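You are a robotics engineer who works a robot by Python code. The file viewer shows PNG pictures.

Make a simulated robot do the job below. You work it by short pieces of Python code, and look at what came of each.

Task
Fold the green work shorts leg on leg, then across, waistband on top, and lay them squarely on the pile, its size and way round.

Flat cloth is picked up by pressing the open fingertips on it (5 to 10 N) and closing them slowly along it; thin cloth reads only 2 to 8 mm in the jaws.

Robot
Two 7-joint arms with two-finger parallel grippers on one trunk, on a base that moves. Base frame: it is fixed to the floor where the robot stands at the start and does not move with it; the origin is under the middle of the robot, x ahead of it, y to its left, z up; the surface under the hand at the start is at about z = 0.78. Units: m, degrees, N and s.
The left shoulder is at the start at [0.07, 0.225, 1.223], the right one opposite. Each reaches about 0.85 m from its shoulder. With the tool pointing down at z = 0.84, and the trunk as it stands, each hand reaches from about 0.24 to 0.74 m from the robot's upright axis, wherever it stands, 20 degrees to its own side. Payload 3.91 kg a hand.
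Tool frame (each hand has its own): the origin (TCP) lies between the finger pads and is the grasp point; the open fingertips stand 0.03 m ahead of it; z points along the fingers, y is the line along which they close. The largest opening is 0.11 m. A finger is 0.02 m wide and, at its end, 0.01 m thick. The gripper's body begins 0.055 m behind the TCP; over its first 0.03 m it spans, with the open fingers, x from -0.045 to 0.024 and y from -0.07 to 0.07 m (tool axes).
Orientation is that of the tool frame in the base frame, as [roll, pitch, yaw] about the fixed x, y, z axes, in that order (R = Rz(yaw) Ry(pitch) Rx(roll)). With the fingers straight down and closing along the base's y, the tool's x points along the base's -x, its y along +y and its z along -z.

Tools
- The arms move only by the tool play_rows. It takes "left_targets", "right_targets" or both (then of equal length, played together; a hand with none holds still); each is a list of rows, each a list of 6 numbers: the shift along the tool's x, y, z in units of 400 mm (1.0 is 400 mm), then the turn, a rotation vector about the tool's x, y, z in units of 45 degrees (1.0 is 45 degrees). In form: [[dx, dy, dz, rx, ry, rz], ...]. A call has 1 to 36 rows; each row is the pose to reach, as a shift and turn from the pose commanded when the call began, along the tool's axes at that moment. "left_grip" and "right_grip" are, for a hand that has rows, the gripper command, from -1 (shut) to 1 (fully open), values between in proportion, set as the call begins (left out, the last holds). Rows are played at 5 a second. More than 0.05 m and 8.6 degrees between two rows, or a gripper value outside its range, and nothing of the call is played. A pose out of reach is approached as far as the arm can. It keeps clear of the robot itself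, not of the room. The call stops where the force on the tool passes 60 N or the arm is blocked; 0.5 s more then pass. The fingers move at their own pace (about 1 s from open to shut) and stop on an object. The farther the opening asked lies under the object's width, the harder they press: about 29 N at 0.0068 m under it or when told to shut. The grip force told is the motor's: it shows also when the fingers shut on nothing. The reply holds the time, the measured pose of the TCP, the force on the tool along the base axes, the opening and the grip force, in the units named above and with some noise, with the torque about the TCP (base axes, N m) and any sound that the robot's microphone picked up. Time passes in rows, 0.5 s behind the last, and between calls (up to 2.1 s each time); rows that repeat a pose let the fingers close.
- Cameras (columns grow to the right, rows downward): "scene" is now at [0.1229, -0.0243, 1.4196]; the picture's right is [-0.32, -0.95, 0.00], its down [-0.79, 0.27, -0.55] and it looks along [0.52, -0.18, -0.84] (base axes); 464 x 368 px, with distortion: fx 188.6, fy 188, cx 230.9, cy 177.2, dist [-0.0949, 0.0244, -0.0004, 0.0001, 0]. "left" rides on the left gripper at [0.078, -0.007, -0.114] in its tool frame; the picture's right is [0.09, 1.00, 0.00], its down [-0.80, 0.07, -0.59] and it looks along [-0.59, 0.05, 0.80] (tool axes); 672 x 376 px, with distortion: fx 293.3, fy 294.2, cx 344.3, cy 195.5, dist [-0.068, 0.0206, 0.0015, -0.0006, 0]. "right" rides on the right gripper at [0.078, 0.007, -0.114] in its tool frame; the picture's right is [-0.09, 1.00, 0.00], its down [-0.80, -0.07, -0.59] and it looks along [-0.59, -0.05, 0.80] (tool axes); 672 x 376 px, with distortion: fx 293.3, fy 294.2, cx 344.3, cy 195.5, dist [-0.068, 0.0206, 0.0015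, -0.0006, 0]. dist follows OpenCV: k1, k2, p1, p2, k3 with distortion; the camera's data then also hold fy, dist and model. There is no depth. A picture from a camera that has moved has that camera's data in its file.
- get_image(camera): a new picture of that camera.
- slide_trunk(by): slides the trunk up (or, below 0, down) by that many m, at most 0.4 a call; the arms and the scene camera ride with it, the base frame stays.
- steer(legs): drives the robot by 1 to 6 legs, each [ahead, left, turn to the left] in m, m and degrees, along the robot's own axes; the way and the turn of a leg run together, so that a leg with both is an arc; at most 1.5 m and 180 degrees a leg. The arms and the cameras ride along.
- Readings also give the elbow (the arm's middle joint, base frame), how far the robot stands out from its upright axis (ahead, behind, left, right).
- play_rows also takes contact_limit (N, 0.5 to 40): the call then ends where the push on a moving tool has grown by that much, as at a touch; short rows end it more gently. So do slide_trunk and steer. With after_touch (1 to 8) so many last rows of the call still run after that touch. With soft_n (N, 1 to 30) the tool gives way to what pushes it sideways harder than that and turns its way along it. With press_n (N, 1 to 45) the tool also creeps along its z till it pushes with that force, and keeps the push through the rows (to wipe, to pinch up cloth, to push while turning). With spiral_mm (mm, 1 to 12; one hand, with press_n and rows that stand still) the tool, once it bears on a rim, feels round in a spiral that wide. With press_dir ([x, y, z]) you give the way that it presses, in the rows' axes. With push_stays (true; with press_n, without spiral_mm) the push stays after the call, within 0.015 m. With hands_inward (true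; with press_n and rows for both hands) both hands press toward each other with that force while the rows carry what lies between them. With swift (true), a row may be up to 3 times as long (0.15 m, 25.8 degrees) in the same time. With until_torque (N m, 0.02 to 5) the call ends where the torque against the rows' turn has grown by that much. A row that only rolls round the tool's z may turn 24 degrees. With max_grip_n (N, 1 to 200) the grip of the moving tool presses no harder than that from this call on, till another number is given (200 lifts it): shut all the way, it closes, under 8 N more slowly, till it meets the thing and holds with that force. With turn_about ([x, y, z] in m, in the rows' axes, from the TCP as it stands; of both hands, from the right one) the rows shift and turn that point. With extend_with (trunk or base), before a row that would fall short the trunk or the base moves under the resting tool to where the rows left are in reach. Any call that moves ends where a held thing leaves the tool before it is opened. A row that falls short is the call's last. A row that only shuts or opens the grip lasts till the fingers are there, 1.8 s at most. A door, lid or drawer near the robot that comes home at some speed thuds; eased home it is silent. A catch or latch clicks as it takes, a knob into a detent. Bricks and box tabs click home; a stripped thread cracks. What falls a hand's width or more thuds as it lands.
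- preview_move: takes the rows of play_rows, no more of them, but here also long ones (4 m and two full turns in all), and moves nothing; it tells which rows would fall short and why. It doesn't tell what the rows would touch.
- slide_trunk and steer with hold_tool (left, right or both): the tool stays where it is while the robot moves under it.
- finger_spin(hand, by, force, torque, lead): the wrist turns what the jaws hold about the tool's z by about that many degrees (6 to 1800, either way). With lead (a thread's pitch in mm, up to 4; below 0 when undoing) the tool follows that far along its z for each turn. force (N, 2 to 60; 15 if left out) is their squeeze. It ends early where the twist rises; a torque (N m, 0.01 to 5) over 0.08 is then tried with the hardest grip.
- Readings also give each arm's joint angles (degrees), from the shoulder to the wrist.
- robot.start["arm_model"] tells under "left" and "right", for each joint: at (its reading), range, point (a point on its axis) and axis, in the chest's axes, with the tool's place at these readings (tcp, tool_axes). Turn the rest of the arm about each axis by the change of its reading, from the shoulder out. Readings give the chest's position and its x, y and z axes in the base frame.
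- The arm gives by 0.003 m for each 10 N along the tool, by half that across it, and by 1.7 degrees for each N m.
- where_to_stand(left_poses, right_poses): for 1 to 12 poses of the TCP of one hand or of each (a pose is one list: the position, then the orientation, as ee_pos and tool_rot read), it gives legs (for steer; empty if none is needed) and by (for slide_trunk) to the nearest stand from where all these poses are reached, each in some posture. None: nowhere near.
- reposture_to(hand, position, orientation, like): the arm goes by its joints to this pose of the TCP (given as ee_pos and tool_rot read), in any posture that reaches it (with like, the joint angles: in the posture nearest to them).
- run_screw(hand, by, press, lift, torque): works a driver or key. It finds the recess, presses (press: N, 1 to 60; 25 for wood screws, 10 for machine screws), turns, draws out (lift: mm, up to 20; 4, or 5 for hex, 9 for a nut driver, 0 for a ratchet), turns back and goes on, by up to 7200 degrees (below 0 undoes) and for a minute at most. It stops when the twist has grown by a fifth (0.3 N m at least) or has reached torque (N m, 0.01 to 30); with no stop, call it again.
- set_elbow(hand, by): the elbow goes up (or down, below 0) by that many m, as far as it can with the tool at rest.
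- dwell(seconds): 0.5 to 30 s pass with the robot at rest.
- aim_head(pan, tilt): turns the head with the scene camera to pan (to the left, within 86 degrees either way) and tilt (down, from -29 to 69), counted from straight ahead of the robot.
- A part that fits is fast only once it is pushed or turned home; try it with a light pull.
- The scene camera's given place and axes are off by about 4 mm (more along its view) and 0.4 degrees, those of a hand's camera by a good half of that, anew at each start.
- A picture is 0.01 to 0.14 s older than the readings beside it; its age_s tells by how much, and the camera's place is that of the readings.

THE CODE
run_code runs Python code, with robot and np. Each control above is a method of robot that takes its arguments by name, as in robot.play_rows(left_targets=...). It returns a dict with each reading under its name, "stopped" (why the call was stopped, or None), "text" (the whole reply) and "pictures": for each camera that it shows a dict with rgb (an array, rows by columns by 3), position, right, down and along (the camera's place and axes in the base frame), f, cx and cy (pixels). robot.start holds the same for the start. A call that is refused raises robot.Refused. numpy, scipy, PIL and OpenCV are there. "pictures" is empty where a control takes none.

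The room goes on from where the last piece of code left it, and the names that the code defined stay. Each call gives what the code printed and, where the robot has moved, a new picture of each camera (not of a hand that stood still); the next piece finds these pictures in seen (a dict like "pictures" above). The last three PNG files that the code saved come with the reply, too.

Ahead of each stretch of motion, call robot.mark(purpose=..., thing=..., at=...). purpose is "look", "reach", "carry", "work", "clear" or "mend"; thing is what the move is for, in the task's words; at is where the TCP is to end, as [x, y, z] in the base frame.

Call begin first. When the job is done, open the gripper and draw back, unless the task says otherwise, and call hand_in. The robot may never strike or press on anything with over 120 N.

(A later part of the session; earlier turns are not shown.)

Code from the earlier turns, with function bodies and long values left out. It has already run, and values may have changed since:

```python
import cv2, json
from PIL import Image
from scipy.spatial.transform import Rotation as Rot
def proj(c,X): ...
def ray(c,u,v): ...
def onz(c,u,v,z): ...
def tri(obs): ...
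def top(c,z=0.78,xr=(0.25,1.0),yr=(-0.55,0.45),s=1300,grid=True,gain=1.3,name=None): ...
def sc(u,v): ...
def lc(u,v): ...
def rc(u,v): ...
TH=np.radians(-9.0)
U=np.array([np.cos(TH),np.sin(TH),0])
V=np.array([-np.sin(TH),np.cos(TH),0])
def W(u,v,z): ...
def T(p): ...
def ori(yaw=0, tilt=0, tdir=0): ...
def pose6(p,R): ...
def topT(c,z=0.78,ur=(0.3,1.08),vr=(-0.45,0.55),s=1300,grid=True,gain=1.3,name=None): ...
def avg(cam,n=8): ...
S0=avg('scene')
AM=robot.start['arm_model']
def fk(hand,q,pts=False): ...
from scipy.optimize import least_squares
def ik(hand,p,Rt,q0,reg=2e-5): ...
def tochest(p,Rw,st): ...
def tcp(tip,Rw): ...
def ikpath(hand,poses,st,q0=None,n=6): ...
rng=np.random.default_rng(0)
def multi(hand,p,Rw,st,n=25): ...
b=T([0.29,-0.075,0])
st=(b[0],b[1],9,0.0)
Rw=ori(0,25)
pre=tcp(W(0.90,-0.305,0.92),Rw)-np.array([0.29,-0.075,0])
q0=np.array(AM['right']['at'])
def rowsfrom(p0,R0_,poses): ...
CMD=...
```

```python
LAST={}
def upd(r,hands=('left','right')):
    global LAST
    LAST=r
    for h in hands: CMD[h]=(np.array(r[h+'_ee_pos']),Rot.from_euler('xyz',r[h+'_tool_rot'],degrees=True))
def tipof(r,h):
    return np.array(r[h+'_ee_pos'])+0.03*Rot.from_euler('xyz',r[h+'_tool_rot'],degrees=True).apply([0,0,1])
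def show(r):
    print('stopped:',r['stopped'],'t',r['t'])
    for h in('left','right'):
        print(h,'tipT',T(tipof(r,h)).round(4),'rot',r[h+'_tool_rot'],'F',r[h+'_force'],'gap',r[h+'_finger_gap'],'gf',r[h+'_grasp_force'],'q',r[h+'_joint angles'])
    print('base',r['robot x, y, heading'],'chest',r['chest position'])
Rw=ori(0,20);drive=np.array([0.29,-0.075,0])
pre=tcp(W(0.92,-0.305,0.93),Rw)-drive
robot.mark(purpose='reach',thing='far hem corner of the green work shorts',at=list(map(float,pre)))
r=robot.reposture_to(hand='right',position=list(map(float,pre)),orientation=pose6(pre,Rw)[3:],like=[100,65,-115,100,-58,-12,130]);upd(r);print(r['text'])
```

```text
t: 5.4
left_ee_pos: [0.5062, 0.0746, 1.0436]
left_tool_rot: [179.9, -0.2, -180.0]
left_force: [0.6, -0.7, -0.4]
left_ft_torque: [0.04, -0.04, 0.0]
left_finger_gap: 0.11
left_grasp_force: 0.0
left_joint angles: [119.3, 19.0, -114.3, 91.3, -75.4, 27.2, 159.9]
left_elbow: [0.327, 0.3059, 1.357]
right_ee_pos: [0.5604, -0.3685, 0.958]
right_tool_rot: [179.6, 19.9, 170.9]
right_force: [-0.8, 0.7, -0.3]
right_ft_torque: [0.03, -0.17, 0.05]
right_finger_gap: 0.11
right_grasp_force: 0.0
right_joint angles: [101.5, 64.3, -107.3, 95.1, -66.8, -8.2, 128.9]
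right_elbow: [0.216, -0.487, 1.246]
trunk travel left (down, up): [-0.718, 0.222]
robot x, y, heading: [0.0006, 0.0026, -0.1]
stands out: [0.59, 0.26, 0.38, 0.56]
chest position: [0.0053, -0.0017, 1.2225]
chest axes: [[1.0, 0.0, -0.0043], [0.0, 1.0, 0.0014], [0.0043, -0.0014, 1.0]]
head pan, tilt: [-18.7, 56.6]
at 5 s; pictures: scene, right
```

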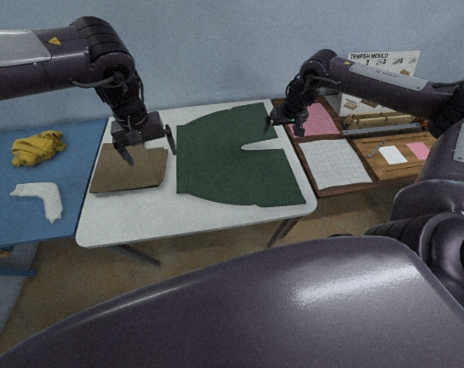

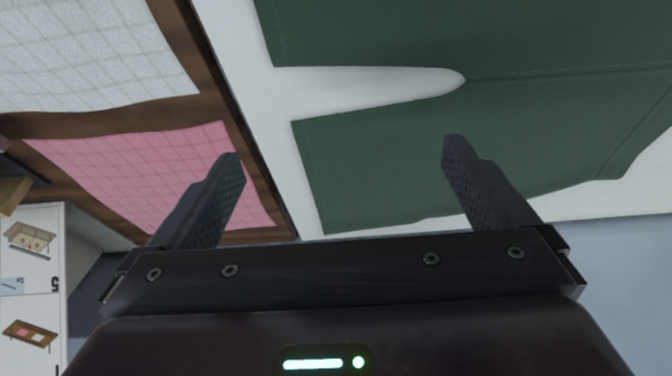

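```python
R1=avg('right',3)
b0=onz(S0,340.3,116,0.78);print('card bottom left',T(b0).round(3))
d=ray(S0,348.5,52);s=(b0@U-S0['position']@U)/(d@U);print('card top left',T(S0['position']+s*d).round(3))
for nm,obs in dict(crotch=[sc(905,340),lc(232,309),rc(768,376),(R1,465.5,80)],hemin=[rc(559,331),(R1,274,66.5),sc(1116,346)],hemfarin=[rc(563,396),(R1,290.5,121.5)],hemfar=[sc(1017,113),lc(95,538),(R1,324,234)],waistfar=[sc(583,227),(R1,620,180)]).items():
    X,e=tri(obs);print(nm,T(X).round(4),e)
topT(R1,name='r.png',gain=1.6)
```

```text
card bottom left [ 0.828 -0.726  0.78 ]
card top left [ 0.828 -0.594  1.11 ]
crotch [ 0.6926 -0.1495  0.7765] [array([ 0.6, -0.5]), array([1.3, 0.2]), array([ 0.9, -0.5]), array([-0.2, -0.5])]
hemin [ 0.6745 -0.3489  0.7499] [array([-0.7, -0.4]), array([ 1.1, -0.1]), array([-0.1, -0.1])]
hemfarin [ 0.7342 -0.3439  0.7716] [array([-0.2, -0.1]), array([0.4, 0.2])]
hemfar [ 0.9954 -0.3378  0.7892] [array([ 0.6, -0.7]), array([ 0.7, -0.7]), array([ 1.6, -1.1])]
waistfar [0.884  0.141  0.7897] [array([-0. , -0.3]), array([ 0.2, -1. ])]
at 5 s; pictures: r.png
```

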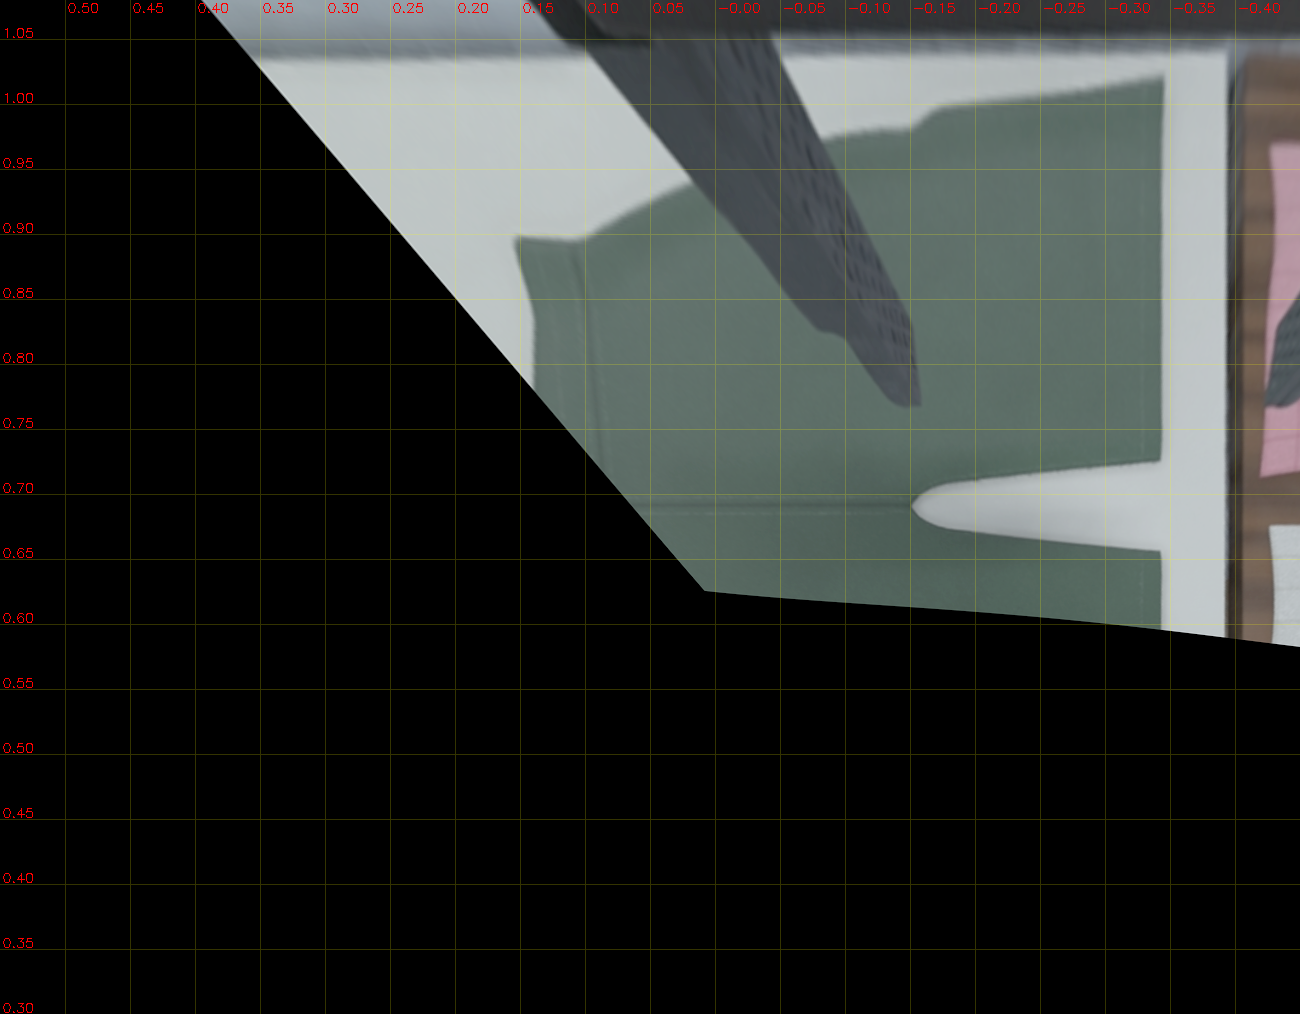

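```python
robot.mark(purpose='reach',thing='far leg of the green work shorts',at=list(map(float,CMD['right'][0]+drive)))
r=robot.steer(legs=[[0.29,-0.077,0]]);upd(r);print(r['text']);show(r)
```

```text
t: 8.4
left_ee_pos: [0.7975, -0.0024, 1.0429]
left_tool_rot: [179.9, -0.3, 179.9]
left_force: [0.5, 0.7, 0.7]
left_ft_torque: [-0.07, -0.1, 0.0]
left_finger_gap: 0.11
left_grasp_force: 0.1
left_joint angles: [119.3, 19.0, -114.3, 91.2, -75.4, 27.2, 159.8]
left_elbow: [0.618, 0.229, 1.357]
right_ee_pos: [0.8511, -0.4445, 0.9573]
right_tool_rot: [-180.0, 19.8, 171.0]
right_force: [-1.5, 0.4, 1.3]
right_ft_torque: [-0.04, -0.24, 0.1]
right_finger_gap: 0.11
right_grasp_force: 0.2
right_joint angles: [101.5, 63.9, -107.3, 95.1, -67.1, -8.5, 129.1]
right_elbow: [0.507, -0.562, 1.247]
trunk travel left (down, up): [-0.718, 0.222]
robot x, y, heading: [0.2917, -0.0771, -0.2]
stands out: [0.59, 0.26, 0.38, 0.56]
chest position: [0.2966, -0.078, 1.2225]
chest axes: [[1.0, -0.0016, -0.0051], [0.0016, 1.0, 0.0016], [0.0051, -0.0016, 1.0]]
head pan, tilt: [-18.7, 56.6]
stopped: None t 8.4
left tipT [0.7879 0.1224 1.0129] rot [179.9, -0.3, 179.9] F [0.5, 0.7, 0.7] gap 0.11 gf 0.1 q [119.3, 19.0, -114.3, 91.2, -75.4, 27.2, 159.8]
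right tipT [ 0.9203 -0.3059  0.9291] rot [-180.0, 19.8, 171.0] F [-1.5, 0.4, 1.3] gap 0.11 gf 0.2 q [101.5, 63.9, -107.3, 95.1, -67.1, -8.5, 129.1]
base [0.2917, -0.0771, -0.2] chest [0.2966, -0.078, 1.2225]
at 8 s; pictures: scene, right, left
```

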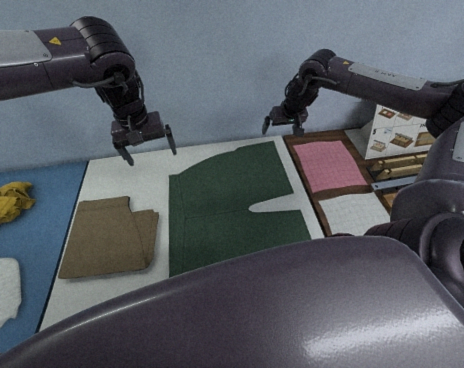

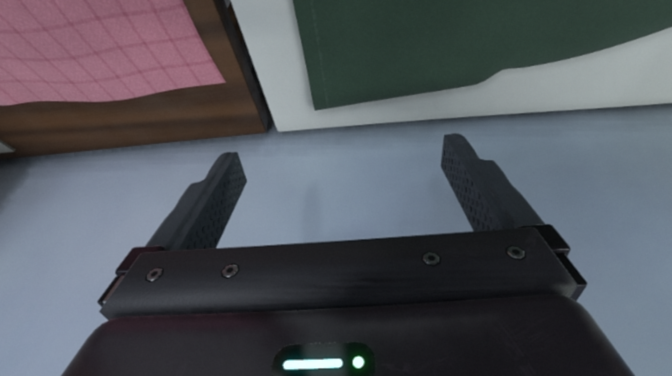

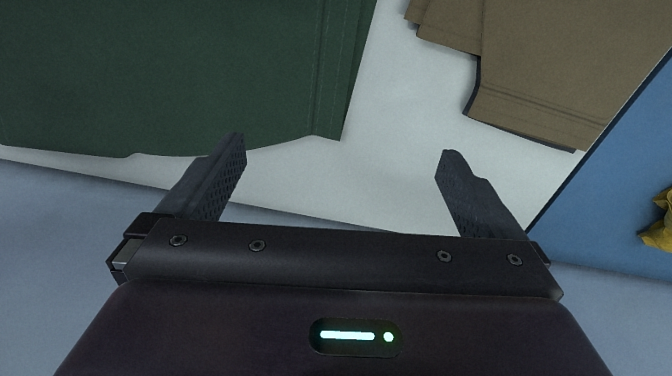

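```python
S2=avg('scene');L2=avg('left',4);R2=avg('right',3)
def enl(c,box,k,name,gain=1.6):
    x0,y0,x1,y1=box
    im=np.clip(255*(c['rgb'][y0:y1,x0:x1]/255.)**(1/gain),0,255).astype(np.uint8)
    Image.fromarray(im).resize(((x1-x0)*k,(y1-y0)*k),Image.LANCZOS).save(name)
enl(L2,(260,0,620,200),4,'l.png');enl(R2,(230,0,590,200),4,'r.png');enl(S2,(40,130,320,300),5,'s.png')
```

```text
at 8 s; pictures: l.png, r.png, s.png
```

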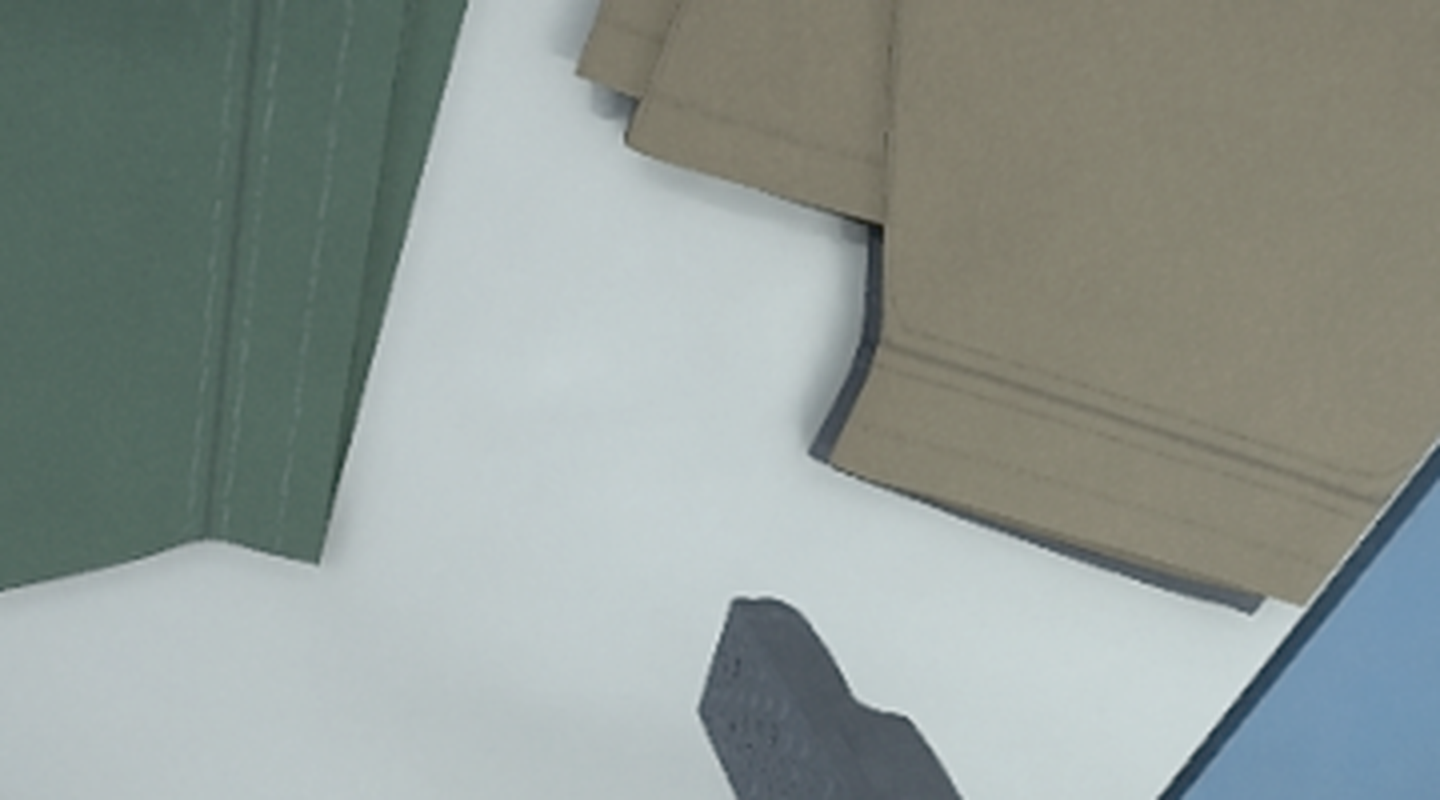

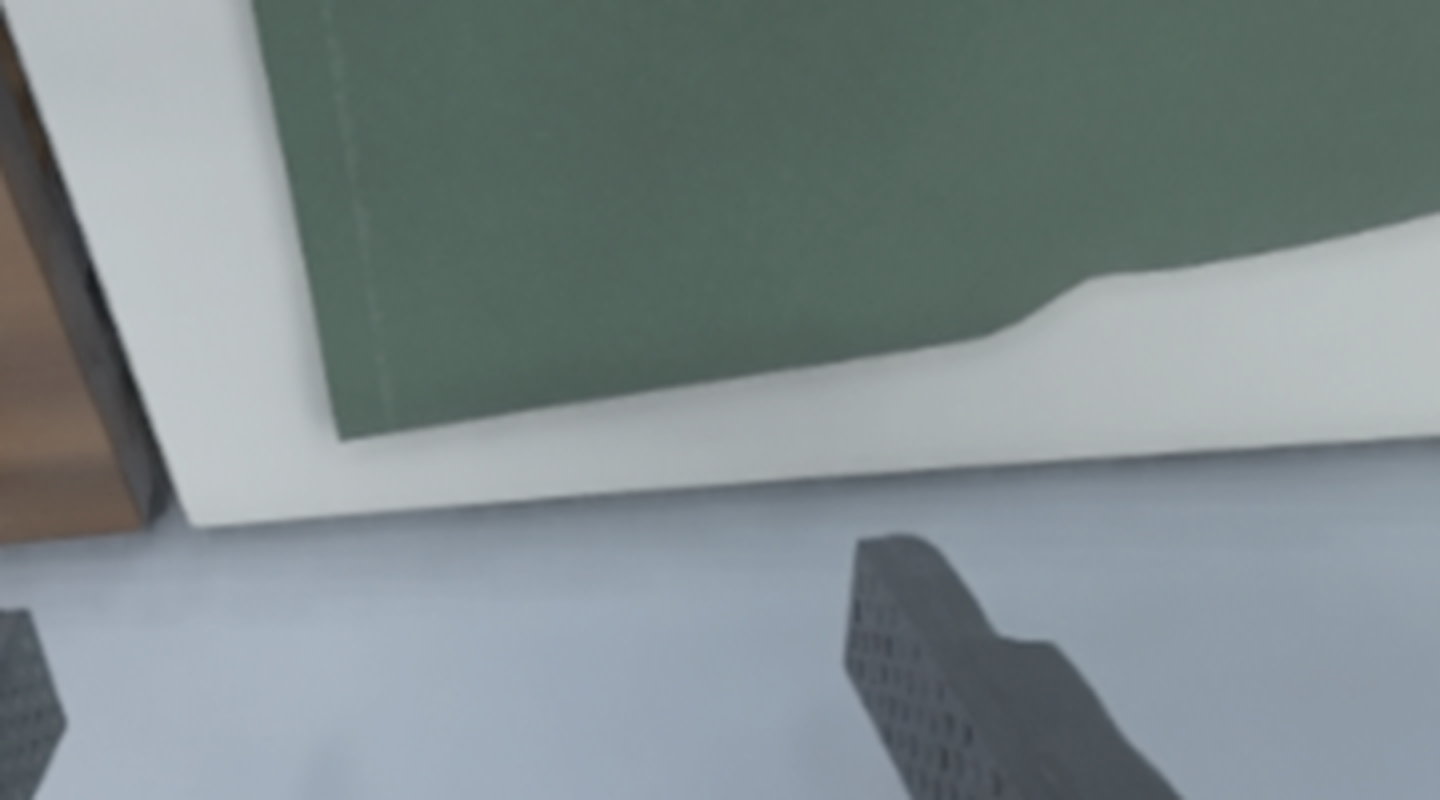

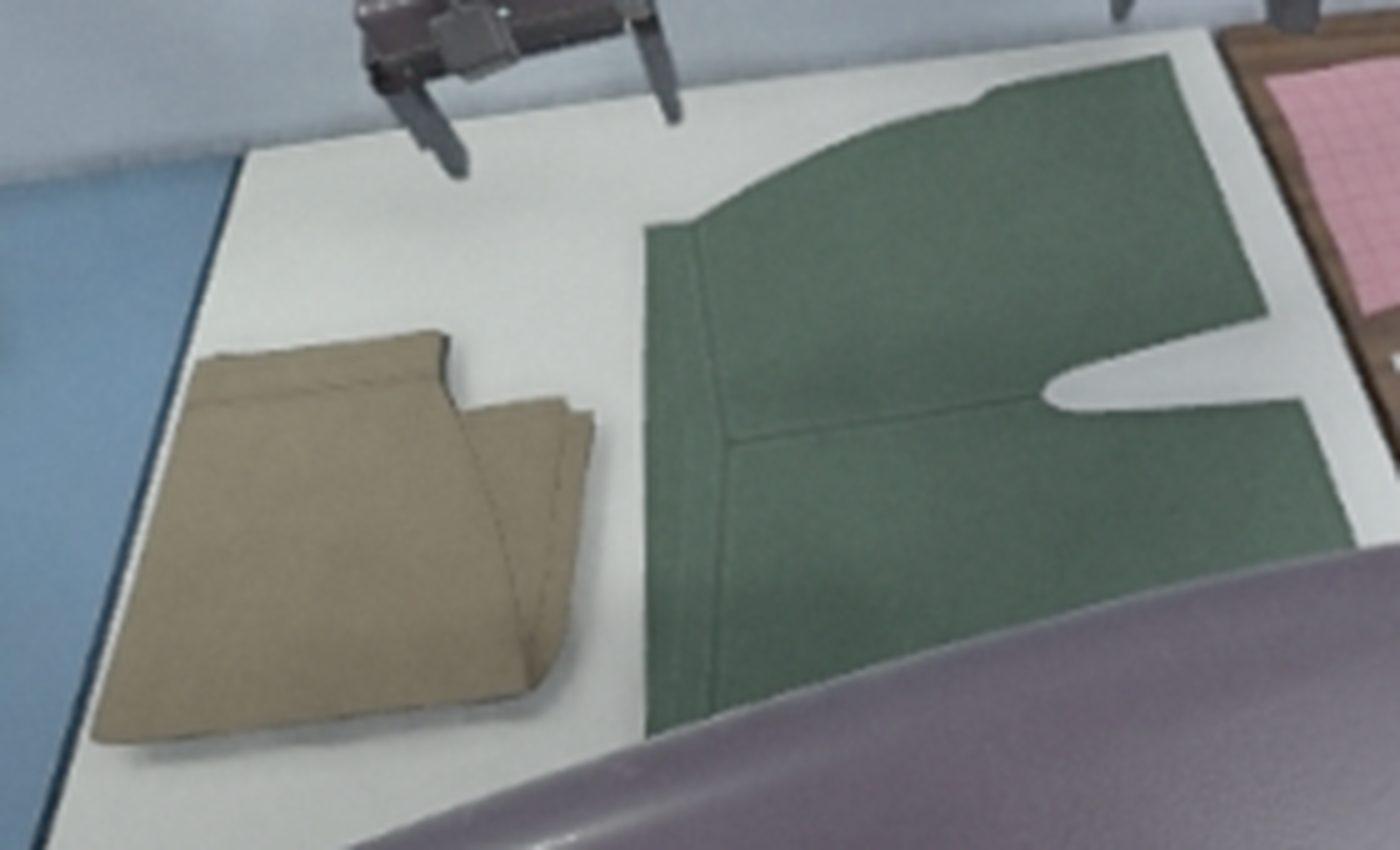

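```python
def px(c,box,k): return lambda u,v:(c,box[0]+(u+.5)/k-.5,box[1]+(v+.5)/k-.5)
l2=px(L2,(260,0),4);r2=px(R2,(230,0),4);s2=px(S2,(40,130),5)
for nm,obs in dict(waistfar=[sc(583,227),(R1,620,180),l2(319,565),s2(645,228)],
  hemfar=[sc(1017,113),lc(95,538),(R1,324,234),r2(341,441),s2(1169,55)],
  tablecorner=[r2(192,527),s2(1208,29),sc(1052,95),lc(66,545)],
  tablecornerL=[s2(246,151),sc(246,186),(L2,527,232)],
  pile_waistL=[sc(217,317),rc(1312,509),l2(1305,604),s2(197,360)],
  pile_waistR=[l2(829,463),s2(441,332),rc(1160,497)],
  pile_hemR=[sc(541,347),lc(644,434),rc(1091,428),l2(576,75),s2(595,411)],
  pile_foldL=[sc(147,562),lc(1104,334),s2(92,740)],
  pile_foldR=[sc(497,524),lc(755,234),rc(1235,259),s2(530,688)],
  crotch=[sc(905,340),lc(232,309),rc(768,376),(R1,465.5,80),s2(1042,396)]).items():
    X,e=tri(obs);print(nm,T(X).round(4),e)
topT(S2,z=0.797,ur=(0.48,0.9),vr=(0.1,0.56),s=2400,name='s.png',gain=1.6)
```

```text
waistfar [0.8837 0.141  0.7897] [array([-0. , -0.3]), array([ 0.2, -1.1]), array([ 1.3, -0.8]), array([ 0.3, -0.5])]
hemfar [ 1.0014 -0.3391  0.786 ] [array([ 0.5, -0.9]), array([ 2.3, -0.2]), array([ 1.4, -1.2]), array([ 1. , -4.1]), array([ 0.9, -0.7])]
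tablecorner [ 1.0383 -0.3902  0.7758] [array([ 1.4, -2.7]), array([ 0.5, -0.6]), array([ 0. , -0.3]), array([ 0.9, -0.5])]
tablecornerL [0.9556 0.4584 0.8397] [array([-0.3,  4.7]), array([ 1.5, -0.8]), array([ 0.5, 10. ])]
pile_waistL [0.8105 0.4829 0.7996] [array([0.4, 0.4]), array([1.3, 0.2]), array([1.4, 2.3]), array([0.9, 0.1])]
pile_waistR [0.8059 0.2931 0.7972] [array([2.9, 0.4]), array([0.8, 0.1]), array([-0.6,  0.2])]
pile_hemR [0.724  0.1755 0.7915] [array([0.7, 0.1]), array([1.2, 0.3]), array([0.1, 1.1]), array([2. , 0.1]), array([0.5, 0.3])]
pile_foldL [0.5464 0.4846 0.7993] [array([0.5, 0.5]), array([3. , 2.6]), array([ 1.3, -0.1])]
pile_foldR [0.5404 0.2106 0.7935] [array([-0.2,  0.3]), array([0.8, 1. ]), array([0.7, 0.9]), array([1.2, 0.2])]
crotch [ 0.6921 -0.1485  0.7763] [array([ 0.4, -0.3]), array([ 2., -0.]), array([ 1.5, -0.7]), array([ 0.8, -1.1]), array([ 0.9, -0.7])]
at 8 s; pictures: s.png
```

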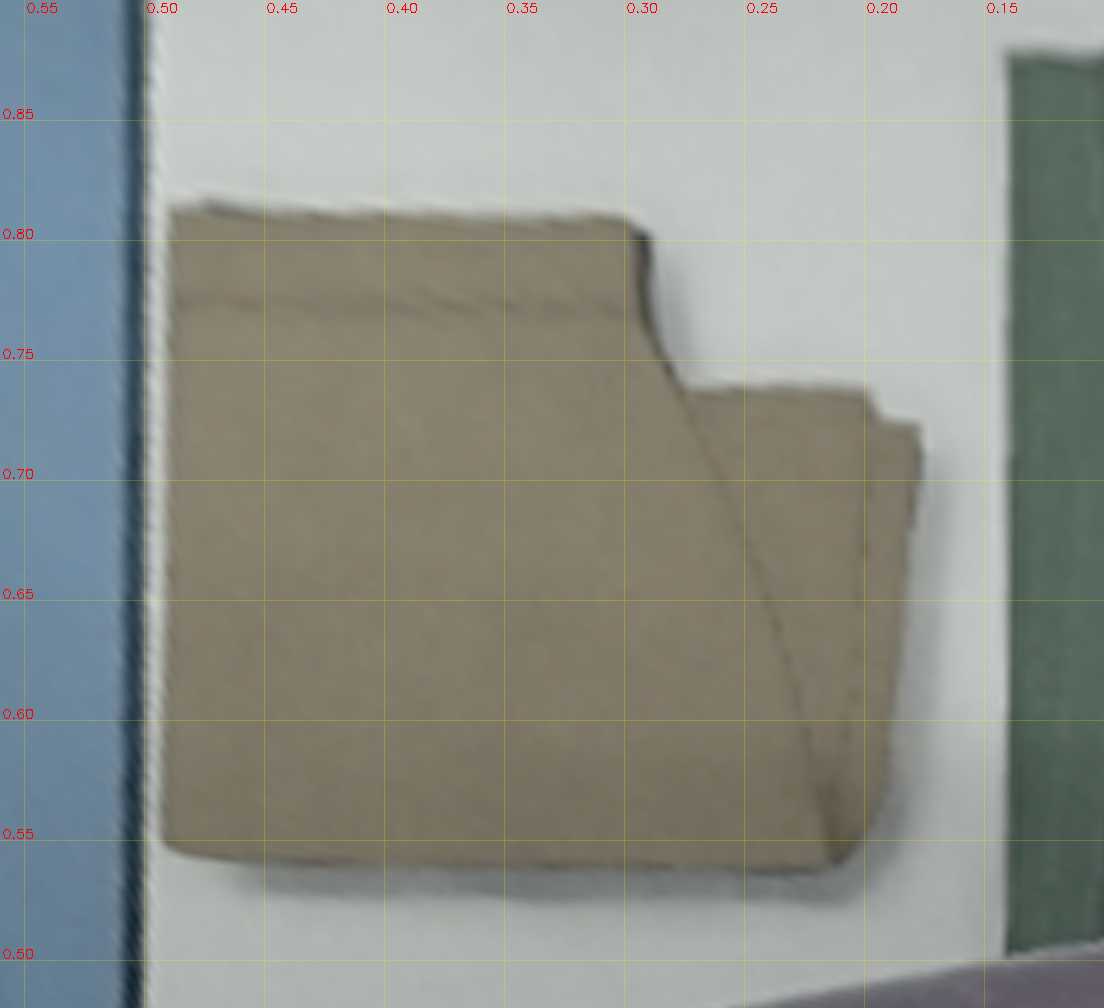

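```python
from scipy.interpolate import PchipInterpolator
def grip(gap): return float(2*gap/0.11-1)
def tippose(h):
    p,Rr=CMD[h];return p+0.03*Rr.apply([0,0,1]),Rr
def plan(h,wps,n,ts=None,ease=True):
    # wps: list of (tip position (base), Rotation); smooth path from the present pose, n rows
    p0,R0_=tippose(h);ps=np.array([p0]+[w[0] for w in wps])
    if ts is None:
        d=np.linalg.norm(np.diff(ps,axis=0),axis=1)+1e-4;ts=np.r_[0,np.cumsum(d)]/d.sum()
    else: ts=np.r_[0,ts]
    s=np.arange(1,n+1)/n
    if ease: s=0.5*s+0.5*(0.5-0.5*np.cos(np.pi*s))
    from scipy.spatial.transform import Slerp
    sl=Slerp(ts,Rot.concatenate([R0_]+[w[1] for w in wps]))
    Pp=PchipInterpolator(ts,np.array([T(p) for p in ps]))(s);Rs=sl(np.clip(s,0,ts[-1]))
    return [(tcp(W(*Pp[i]),Rs[i]),Rs[i]) for i in range(n)]
def mk(poses): return {h+'_targets':rowsfrom(*CMD[h],ps) for h,ps in poses.items()}
def prev(poses):
    for h,ps in poses.items():
        pp=np.array([CMD[h][0]]+[p for p,_ in ps]);rr=[CMD[h][1]]+[x for _,x in ps]
        print(h,'max step',np.linalg.norm(np.diff(pp,axis=0),axis=1).max().round(3),max(np.degrees((a.inv()*b).magnitude()) for a,b in zip(rr,rr[1:])).round(1))
    t=robot.preview_move(**mk(poses))['text'];print(t);return t
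def play(poses,**kw):
    r=robot.play_rows(**mk(poses),**kw);upd(r);show(r);return r
def mark(purpose,thing,poses):
    robot.mark(purpose=purpose,thing=thing,at=[float(x) for x in list(poses.values())[0][-1][0]])
R20=ori(0,20)
ps=dict(left=plan('left',[(W(0.86,0.110,0.87),R20),(W(0.870,0.108,0.808),R20)],11),right=plan('right',[(W(0.975,-0.306,0.85),R20),(W(0.984,-0.306,0.808),R20)],11))
t=prev(ps)
if 'short' not in t:
    mark('reach','far waist and hem corners of the green work shorts',ps)
    r=play(ps,left_grip=grip(0.046),right_grip=grip(0.046))
```

```text
left max step 0.026 3.6
right max step 0.016 0.0
every row is in reach
stopped: None t 11.7
left tipT [0.8691 0.1088 0.8093] rot [-180.0, 20.1, 170.9] F [-1.7, 0.4, 0.7] gap 0.046 gf 0.0 q [90.5, 16.6, -117.0, 81.5, -52.2, -12.7, 146.0]
right tipT [ 0.9845 -0.3069  0.8092] rot [-180.0, 20.2, 170.9] F [0.4, 2.2, 0.3] gap 0.0456 gf 0.0 q [85.7, 49.5, -110.4, 70.3, -49.3, -5.6, 121.2]
base [0.2918, -0.0771, -0.2] chest [0.2963, -0.0776, 1.2233]
at 12 s; pictures: scene, right, left
```

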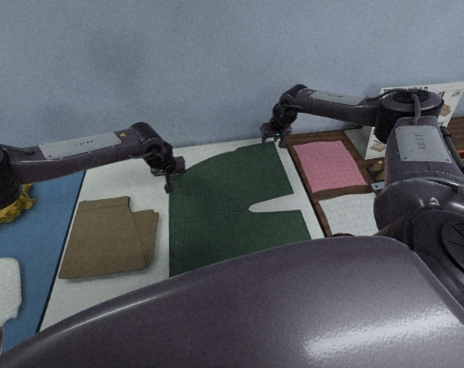

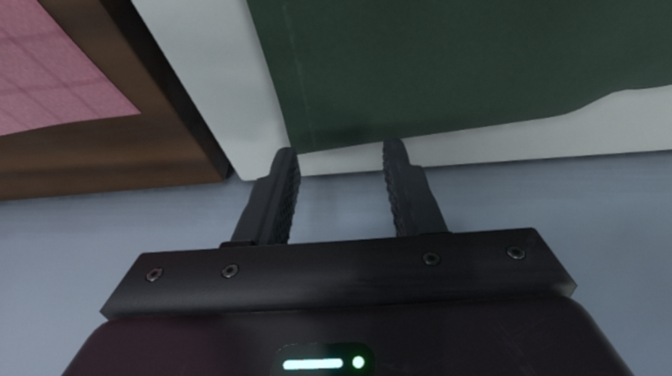

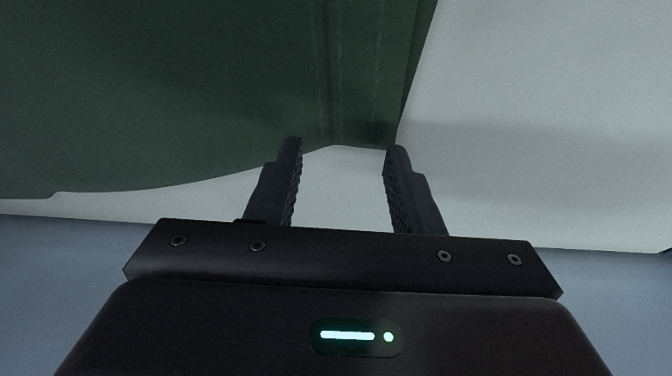

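```python
L3=avg('left',3);R3=avg('right',3)
def foot(c,h,tip,Rr,gap,img,k,box):
    for sgn in(-1,1):
        pts=[tip+Rr.apply([a,sgn*(gap/2+b),0]) for a,b in[(-.01,0),(.01,0),(.01,.01),(-.01,.01)]]
        uv=(proj(c,np.array(pts))-box[:2]+.5)*k
        cv2.polylines(img,[uv.astype(np.int32)],True,(255,0,0),1)
def viewfoot(c,h,tips,Rr,gap,name,box=(200,40,500,240),k=4):
    x0,y0,x1,y1=box
    im=np.clip(255*(c['rgb'][y0:y1,x0:x1]/255.)**(1/1.7),0,255).astype(np.uint8)
    im=np.array(Image.fromarray(im).resize(((x1-x0)*k,(y1-y0)*k),Image.LANCZOS))
    for tp in tips: foot(c,h,tp,Rr,gap,im,k,np.array(box))
    Image.fromarray(im).save(name)
viewfoot(L3,'left',[tippose('left')[0],W(0.870,0.108,0.786)],R20,0.046,'l.png')
viewfoot(R3,'right',[tippose('right')[0],W(0.984,-0.306,0.786)],R20,0.046,'r.png')
print(T(tri([(R3,296,154),r2(341,441),(R1,324,234)])[0]),T(tri([(L3,394,150),l2(319,565)])[0]))
```

```text
[ 1.0081932  -0.34174448  0.7849897 ] [0.8864357  0.14077536 0.78649488]
at 12 s; pictures: l.png, r.png
```

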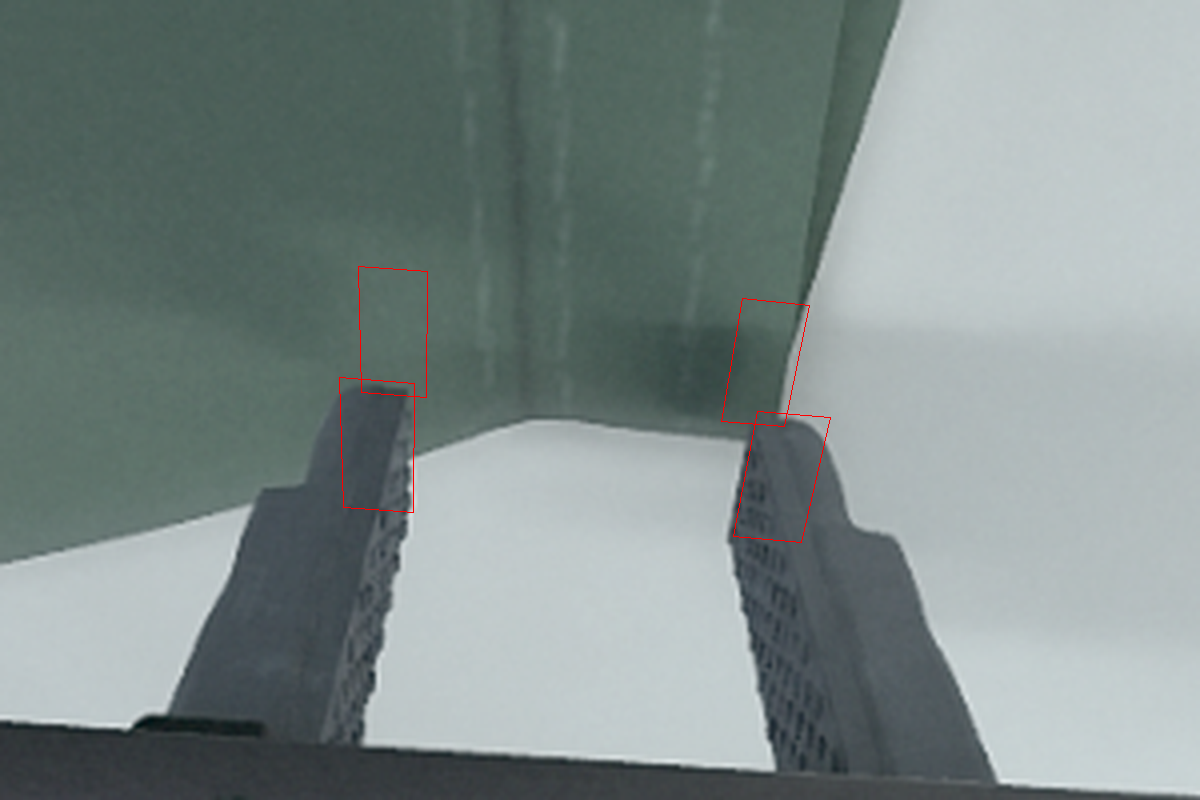

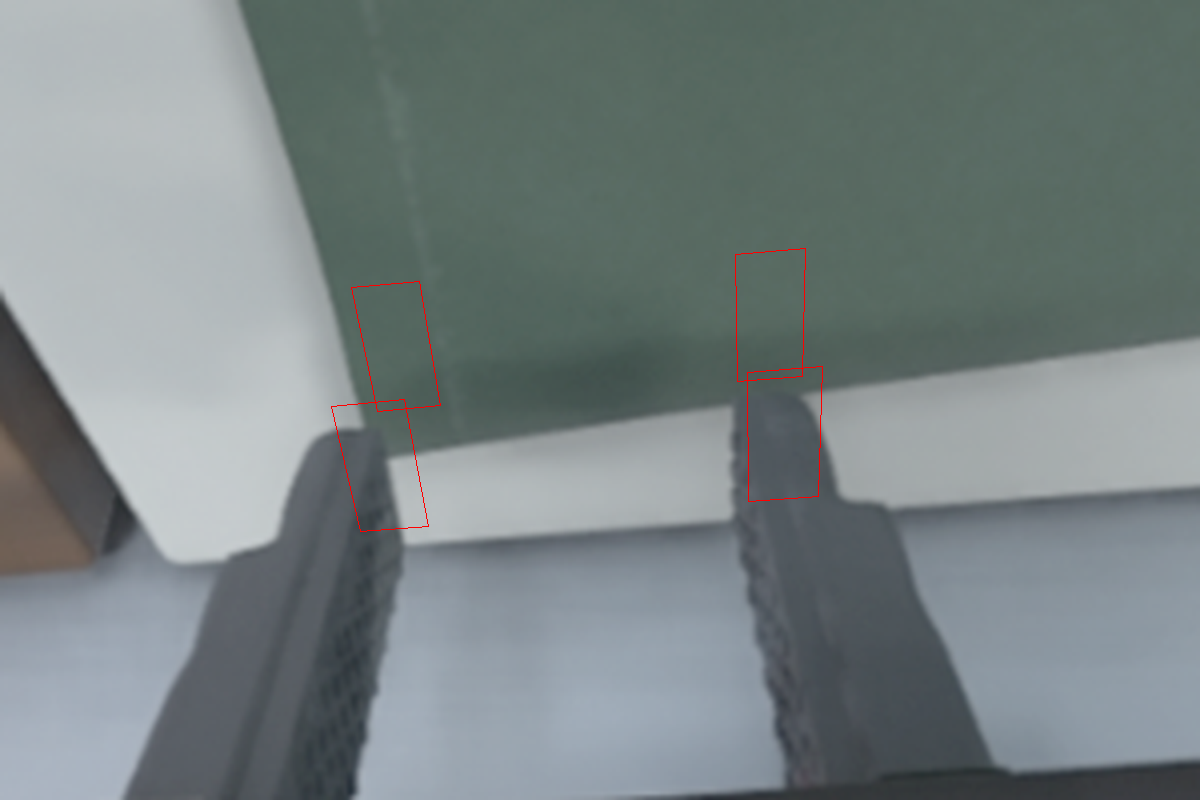

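```python
def down(Rr): return [float(x) for x in Rr.inv().apply([0,0,-1])]
def hold(ps,n): return ps+[ps[-1]]*n
ps=dict(left=hold(plan('left',[(W(0.869,0.106,0.795),R20)],3),7),right=hold(plan('right',[(W(0.983,-0.304,0.795),R20)],3),7))
mark('reach','far waist and hem corners of the green work shorts',ps)
r=play(ps,press_n=7,press_dir=down(R20));print(r['text'])
```

```text
stopped: None t 13.8
left tipT [0.8687 0.1058 0.7857] rot [179.8, 20.4, 170.9] F [-0.9, 0.3, 7.7] gap 0.046 gf 0.1 q [87.4, 15.0, -117.6, 78.4, -50.1, -14.1, 144.6]
right tipT [ 0.9834 -0.3037  0.7854] rot [-179.9, 20.2, 170.9] F [-0.2, 0.6, 6.1] gap 0.0456 gf 0.0 q [82.4, 47.5, -110.2, 67.3, -46.7, -5.7, 120.7]
base [0.2918, -0.0771, -0.2] chest [0.2943, -0.0771, 1.2234]
t: 13.8
left_ee_pos: [0.8642, -0.0298, 0.8138]
left_tool_rot: [179.8, 20.4, 170.9]
left_force: [-0.9, 0.3, 7.7]
left_mean force: [-0.79, 0.39, 5.34]
left_ft_torque: [0.14, -0.22, 0.02]
left_finger_gap: 0.046
left_grasp_force: 0.1
left_joint angles: [87.4, 15.0, -117.6, 78.4, -50.1, -14.1, 144.6]
left_elbow: [0.655, 0.209, 1.201]
right_ee_pos: [0.9136, -0.4521, 0.8136]
right_tool_rot: [-179.9, 20.2, 170.9]
right_force: [-0.2, 0.6, 6.1]
right_mean force: [-0.55, 0.71, 5.84]
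right_ft_torque: [-0.31, -0.05, -0.07]
right_finger_gap: 0.0456
right_grasp_force: 0.0
right_joint angles: [82.4, 47.5, -110.2, 67.3, -46.7, -5.7, 120.7]
right_elbow: [0.573, -0.51, 1.188]
left joints allow a turn about the tool's z of: [330.0, -180.0]
right joints allow a turn about the tool's z of: [330.0, -310.0]
trunk travel left (down, up): [-0.718, 0.222]
robot x, y, heading: [0.2918, -0.0771, -0.2]
stands out: [0.65, 0.26, 0.36, 0.51]
chest position: [0.2943, -0.0771, 1.2234]
chest axes: [[1.0, -0.0016, -0.0031], [0.0016, 1.0, 0.0009], [0.0031, -0.0009, 1.0]]
head pan, tilt: [-18.7, 56.6]
at 14 s; pictures: scene, right, left
```

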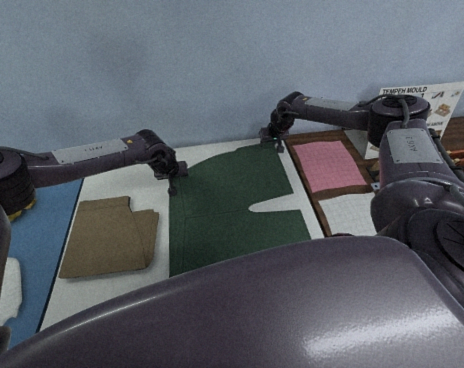

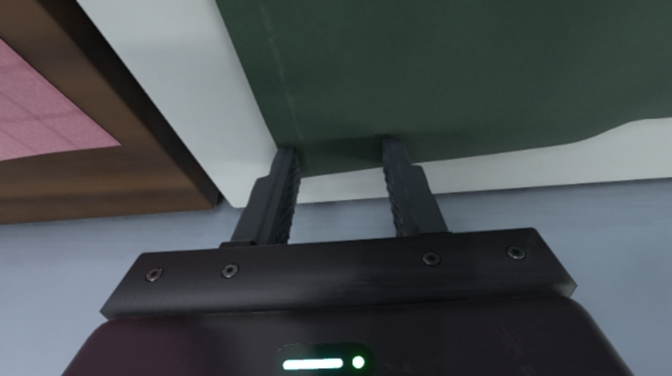

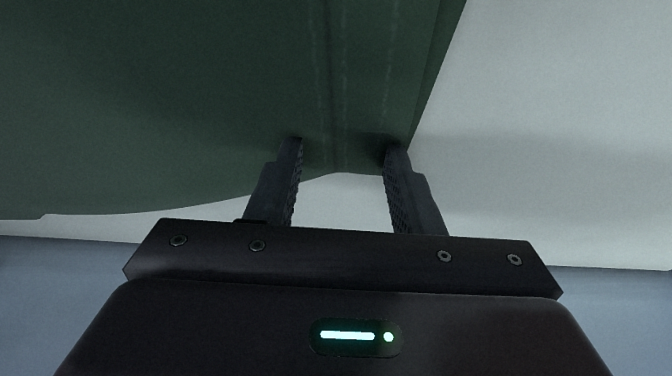

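```python
def rel(h,d,n,ease=False):
    p,Rr=tippose(h);return plan(h,[(p+d,Rr)],n,ease=ease)
ps=dict(left=hold(rel('left',-0.014*V,6),4),right=hold(rel('right',0.014*V,6),4))
mark('work','pinch the far corners of the green work shorts',ps)
r=play(ps,press_n=7,press_dir=down(R20),left_grip=-1,right_grip=-1,max_grip_n=7)
```

```text
stopped: None t 17.1
left tipT [0.8689 0.0921 0.7858] rot [179.8, 20.3, 171.0] F [-2.1, 0.3, 6.7] gap 0.0124 gf 6.6 q [86.6, 13.0, -116.5, 77.1, -51.3, -14.4, 145.5]
right tipT [ 0.9829 -0.2888  0.7855] rot [-179.9, 20.2, 171.3] F [-0.4, 1.2, 6.2] gap 0.012 gf 4.5 q [82.1, 46.5, -109.5, 68.0, -47.2, -6.8, 121.6]
base [0.2918, -0.0771, -0.2] chest [0.2946, -0.0768, 1.2233]
at 17 s; pictures: scene, right, left
```

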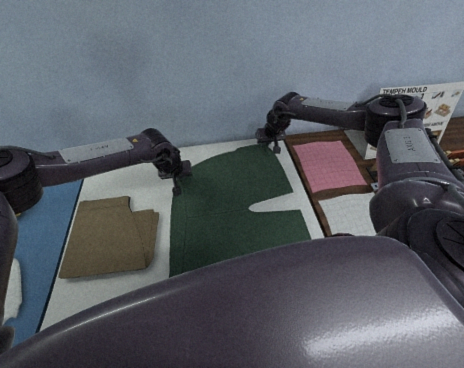

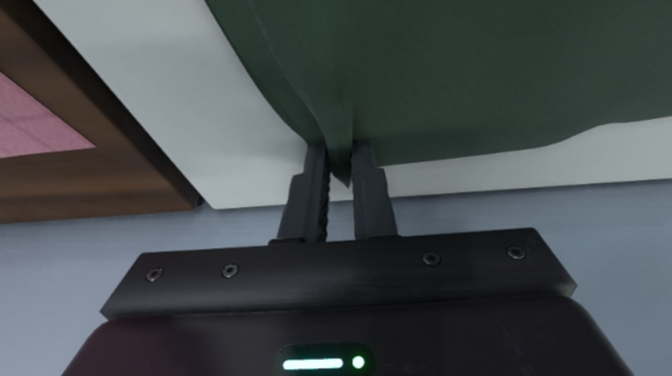

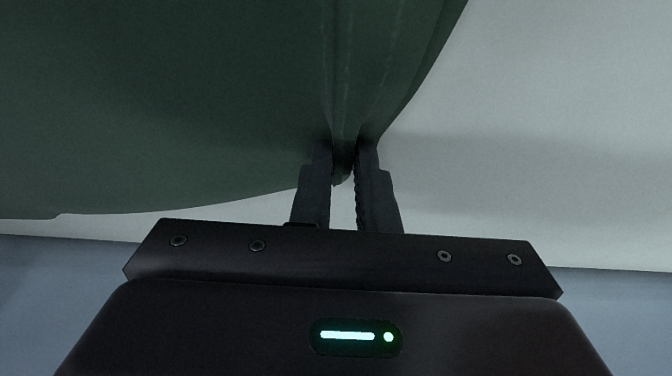

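```python
ps=dict(left=hold(rel('left',0*V,1),2),right=hold(rel('right',0*V,1),2))
r=play(ps,left_grip=-1,right_grip=-1,max_grip_n=200)
```

```text
stopped: None t 18.0
left tipT [0.8687 0.0916 0.7857] rot [179.9, 20.2, 171.0] F [-2.3, -0.3, 6.6] gap 0.0104 gf 27.3 q [86.6, 13.1, -116.4, 77.1, -51.3, -14.4, 145.3]
right tipT [ 0.9832 -0.288   0.7854] rot [179.9, 20.2, 171.2] F [0.0, 2.0, 6.8] gap 0.0088 gf 28.6 q [82.0, 46.4, -109.3, 67.8, -47.3, -6.7, 121.6]
base [0.2918, -0.0771, -0.2] chest [0.2946, -0.077, 1.2234]
at 18 s; pictures: scene, right
```

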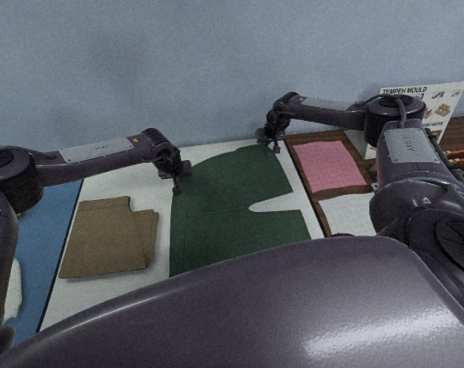

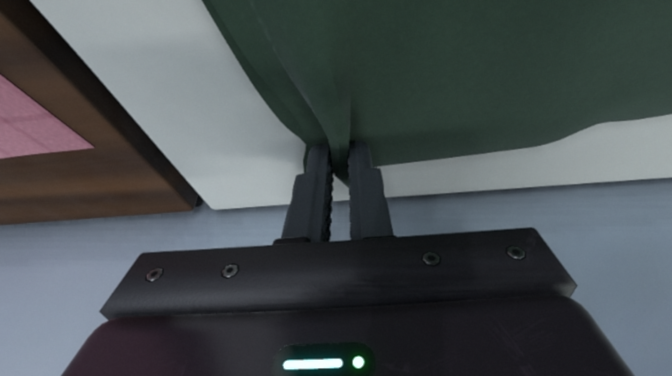

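```python
ps=dict(left=plan('left',[(W(0.858,0.092,0.83),ori(0,21)),(W(0.802,0.092,0.902),ori(0,28))],14,ts=[0.35,1]),
        right=plan('right',[(W(0.955,-0.288,0.875),ori(0,21)),(W(0.81,-0.288,1.01),ori(0,28))],14,ts=[0.35,1]))
t=prev(ps)
if 'short' not in t:
    mark('work','fold the green work shorts leg on leg',ps)
    r=play(ps)
```

```text
left max step 0.012 1.0
right max step 0.027 1.0
every row is in reach
stopped: None t 21.5
left tipT [0.8025 0.0922 0.8981] rot [-179.9, 27.8, 171.2] F [-1.3, -1.1, -0.8] gap 0.01 gf 26.3 q [99.3, 24.9, -111.3, 108.6, -62.6, -24.3, 162.3]
right tipT [ 0.811  -0.2893  1.0074] rot [-179.7, 27.8, 171.2] F [-0.3, 2.1, -0.9] gap 0.0084 gf 28.7 q [106.3, 81.7, -95.5, 128.5, -80.9, -14.8, 144.1]
base [0.2918, -0.0771, -0.2] chest [0.2955, -0.0777, 1.2225]
at 22 s; pictures: scene, right, left
```

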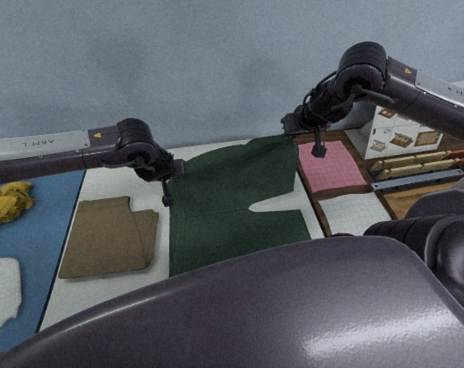

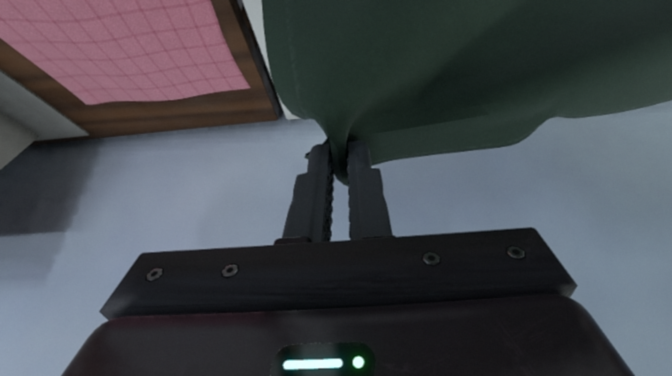

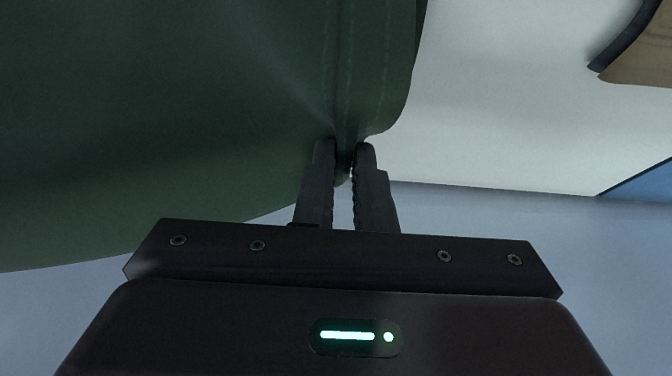

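```python
for back in (0.22,0.28):
  for tl in (30,45):
    ps=dict(left=plan('left',[(W(0.54+back,0.092,0.85),ori(0,tl)),(W(0.52+back,0.092,0.80),ori(0,tl))],14,ts=[0.6,1]),
        right=plan('right',[(W(0.45+back,-0.288,0.90),ori(0,tl)),(W(0.405+back,-0.288,0.80),ori(0,tl))],14,ts=[0.6,1]))
    print(back,tl);prev(ps)
S3=avg('scene',4);enl(S3,(120,100,360,280),5,'s.png')
```

```text
0.22 30
left max step 0.011 0.3
right max step 0.026 0.3
right hand would fall short: row 5, 6, 7, 8, 9, 10, 11, 12, 13, 14 (row 5: joint 4 at its end (1 is at the shoulder); short by 0.011 m and 0.0 degrees; another posture of the arm reaches the last pose; with extend_with the robot looks for a place from which the rows are in reach)
0.22 45
left max step 0.012 2.6
right max step 0.027 2.6
right hand would fall short: row 4, 5, 6, 7, 8, 9, 10, 11, 12, 13, 14 (row 4: joint 4 at its end (1 is at the shoulder); short by 0.008 m and 1.0 degrees; another posture of the arm reaches the last pose; with extend_with the robot looks for a place from which the rows are in reach)
0.28 30
left max step 0.01 0.3
right max step 0.022 0.3
every row is in reach
0.28 45
left max step 0.01 2.6
right max step 0.023 2.6
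right hand would fall short: row 7, 8, 9, 10 (row 7: joint 3, 4 at its end (1 is at the shoulder); short by 0.011 m and 2.0 degrees; another posture of the arm reaches the last pose; with extend_with the robot looks for a place from which the rows are in reach)
at 22 s; pictures: scene, s.png
```

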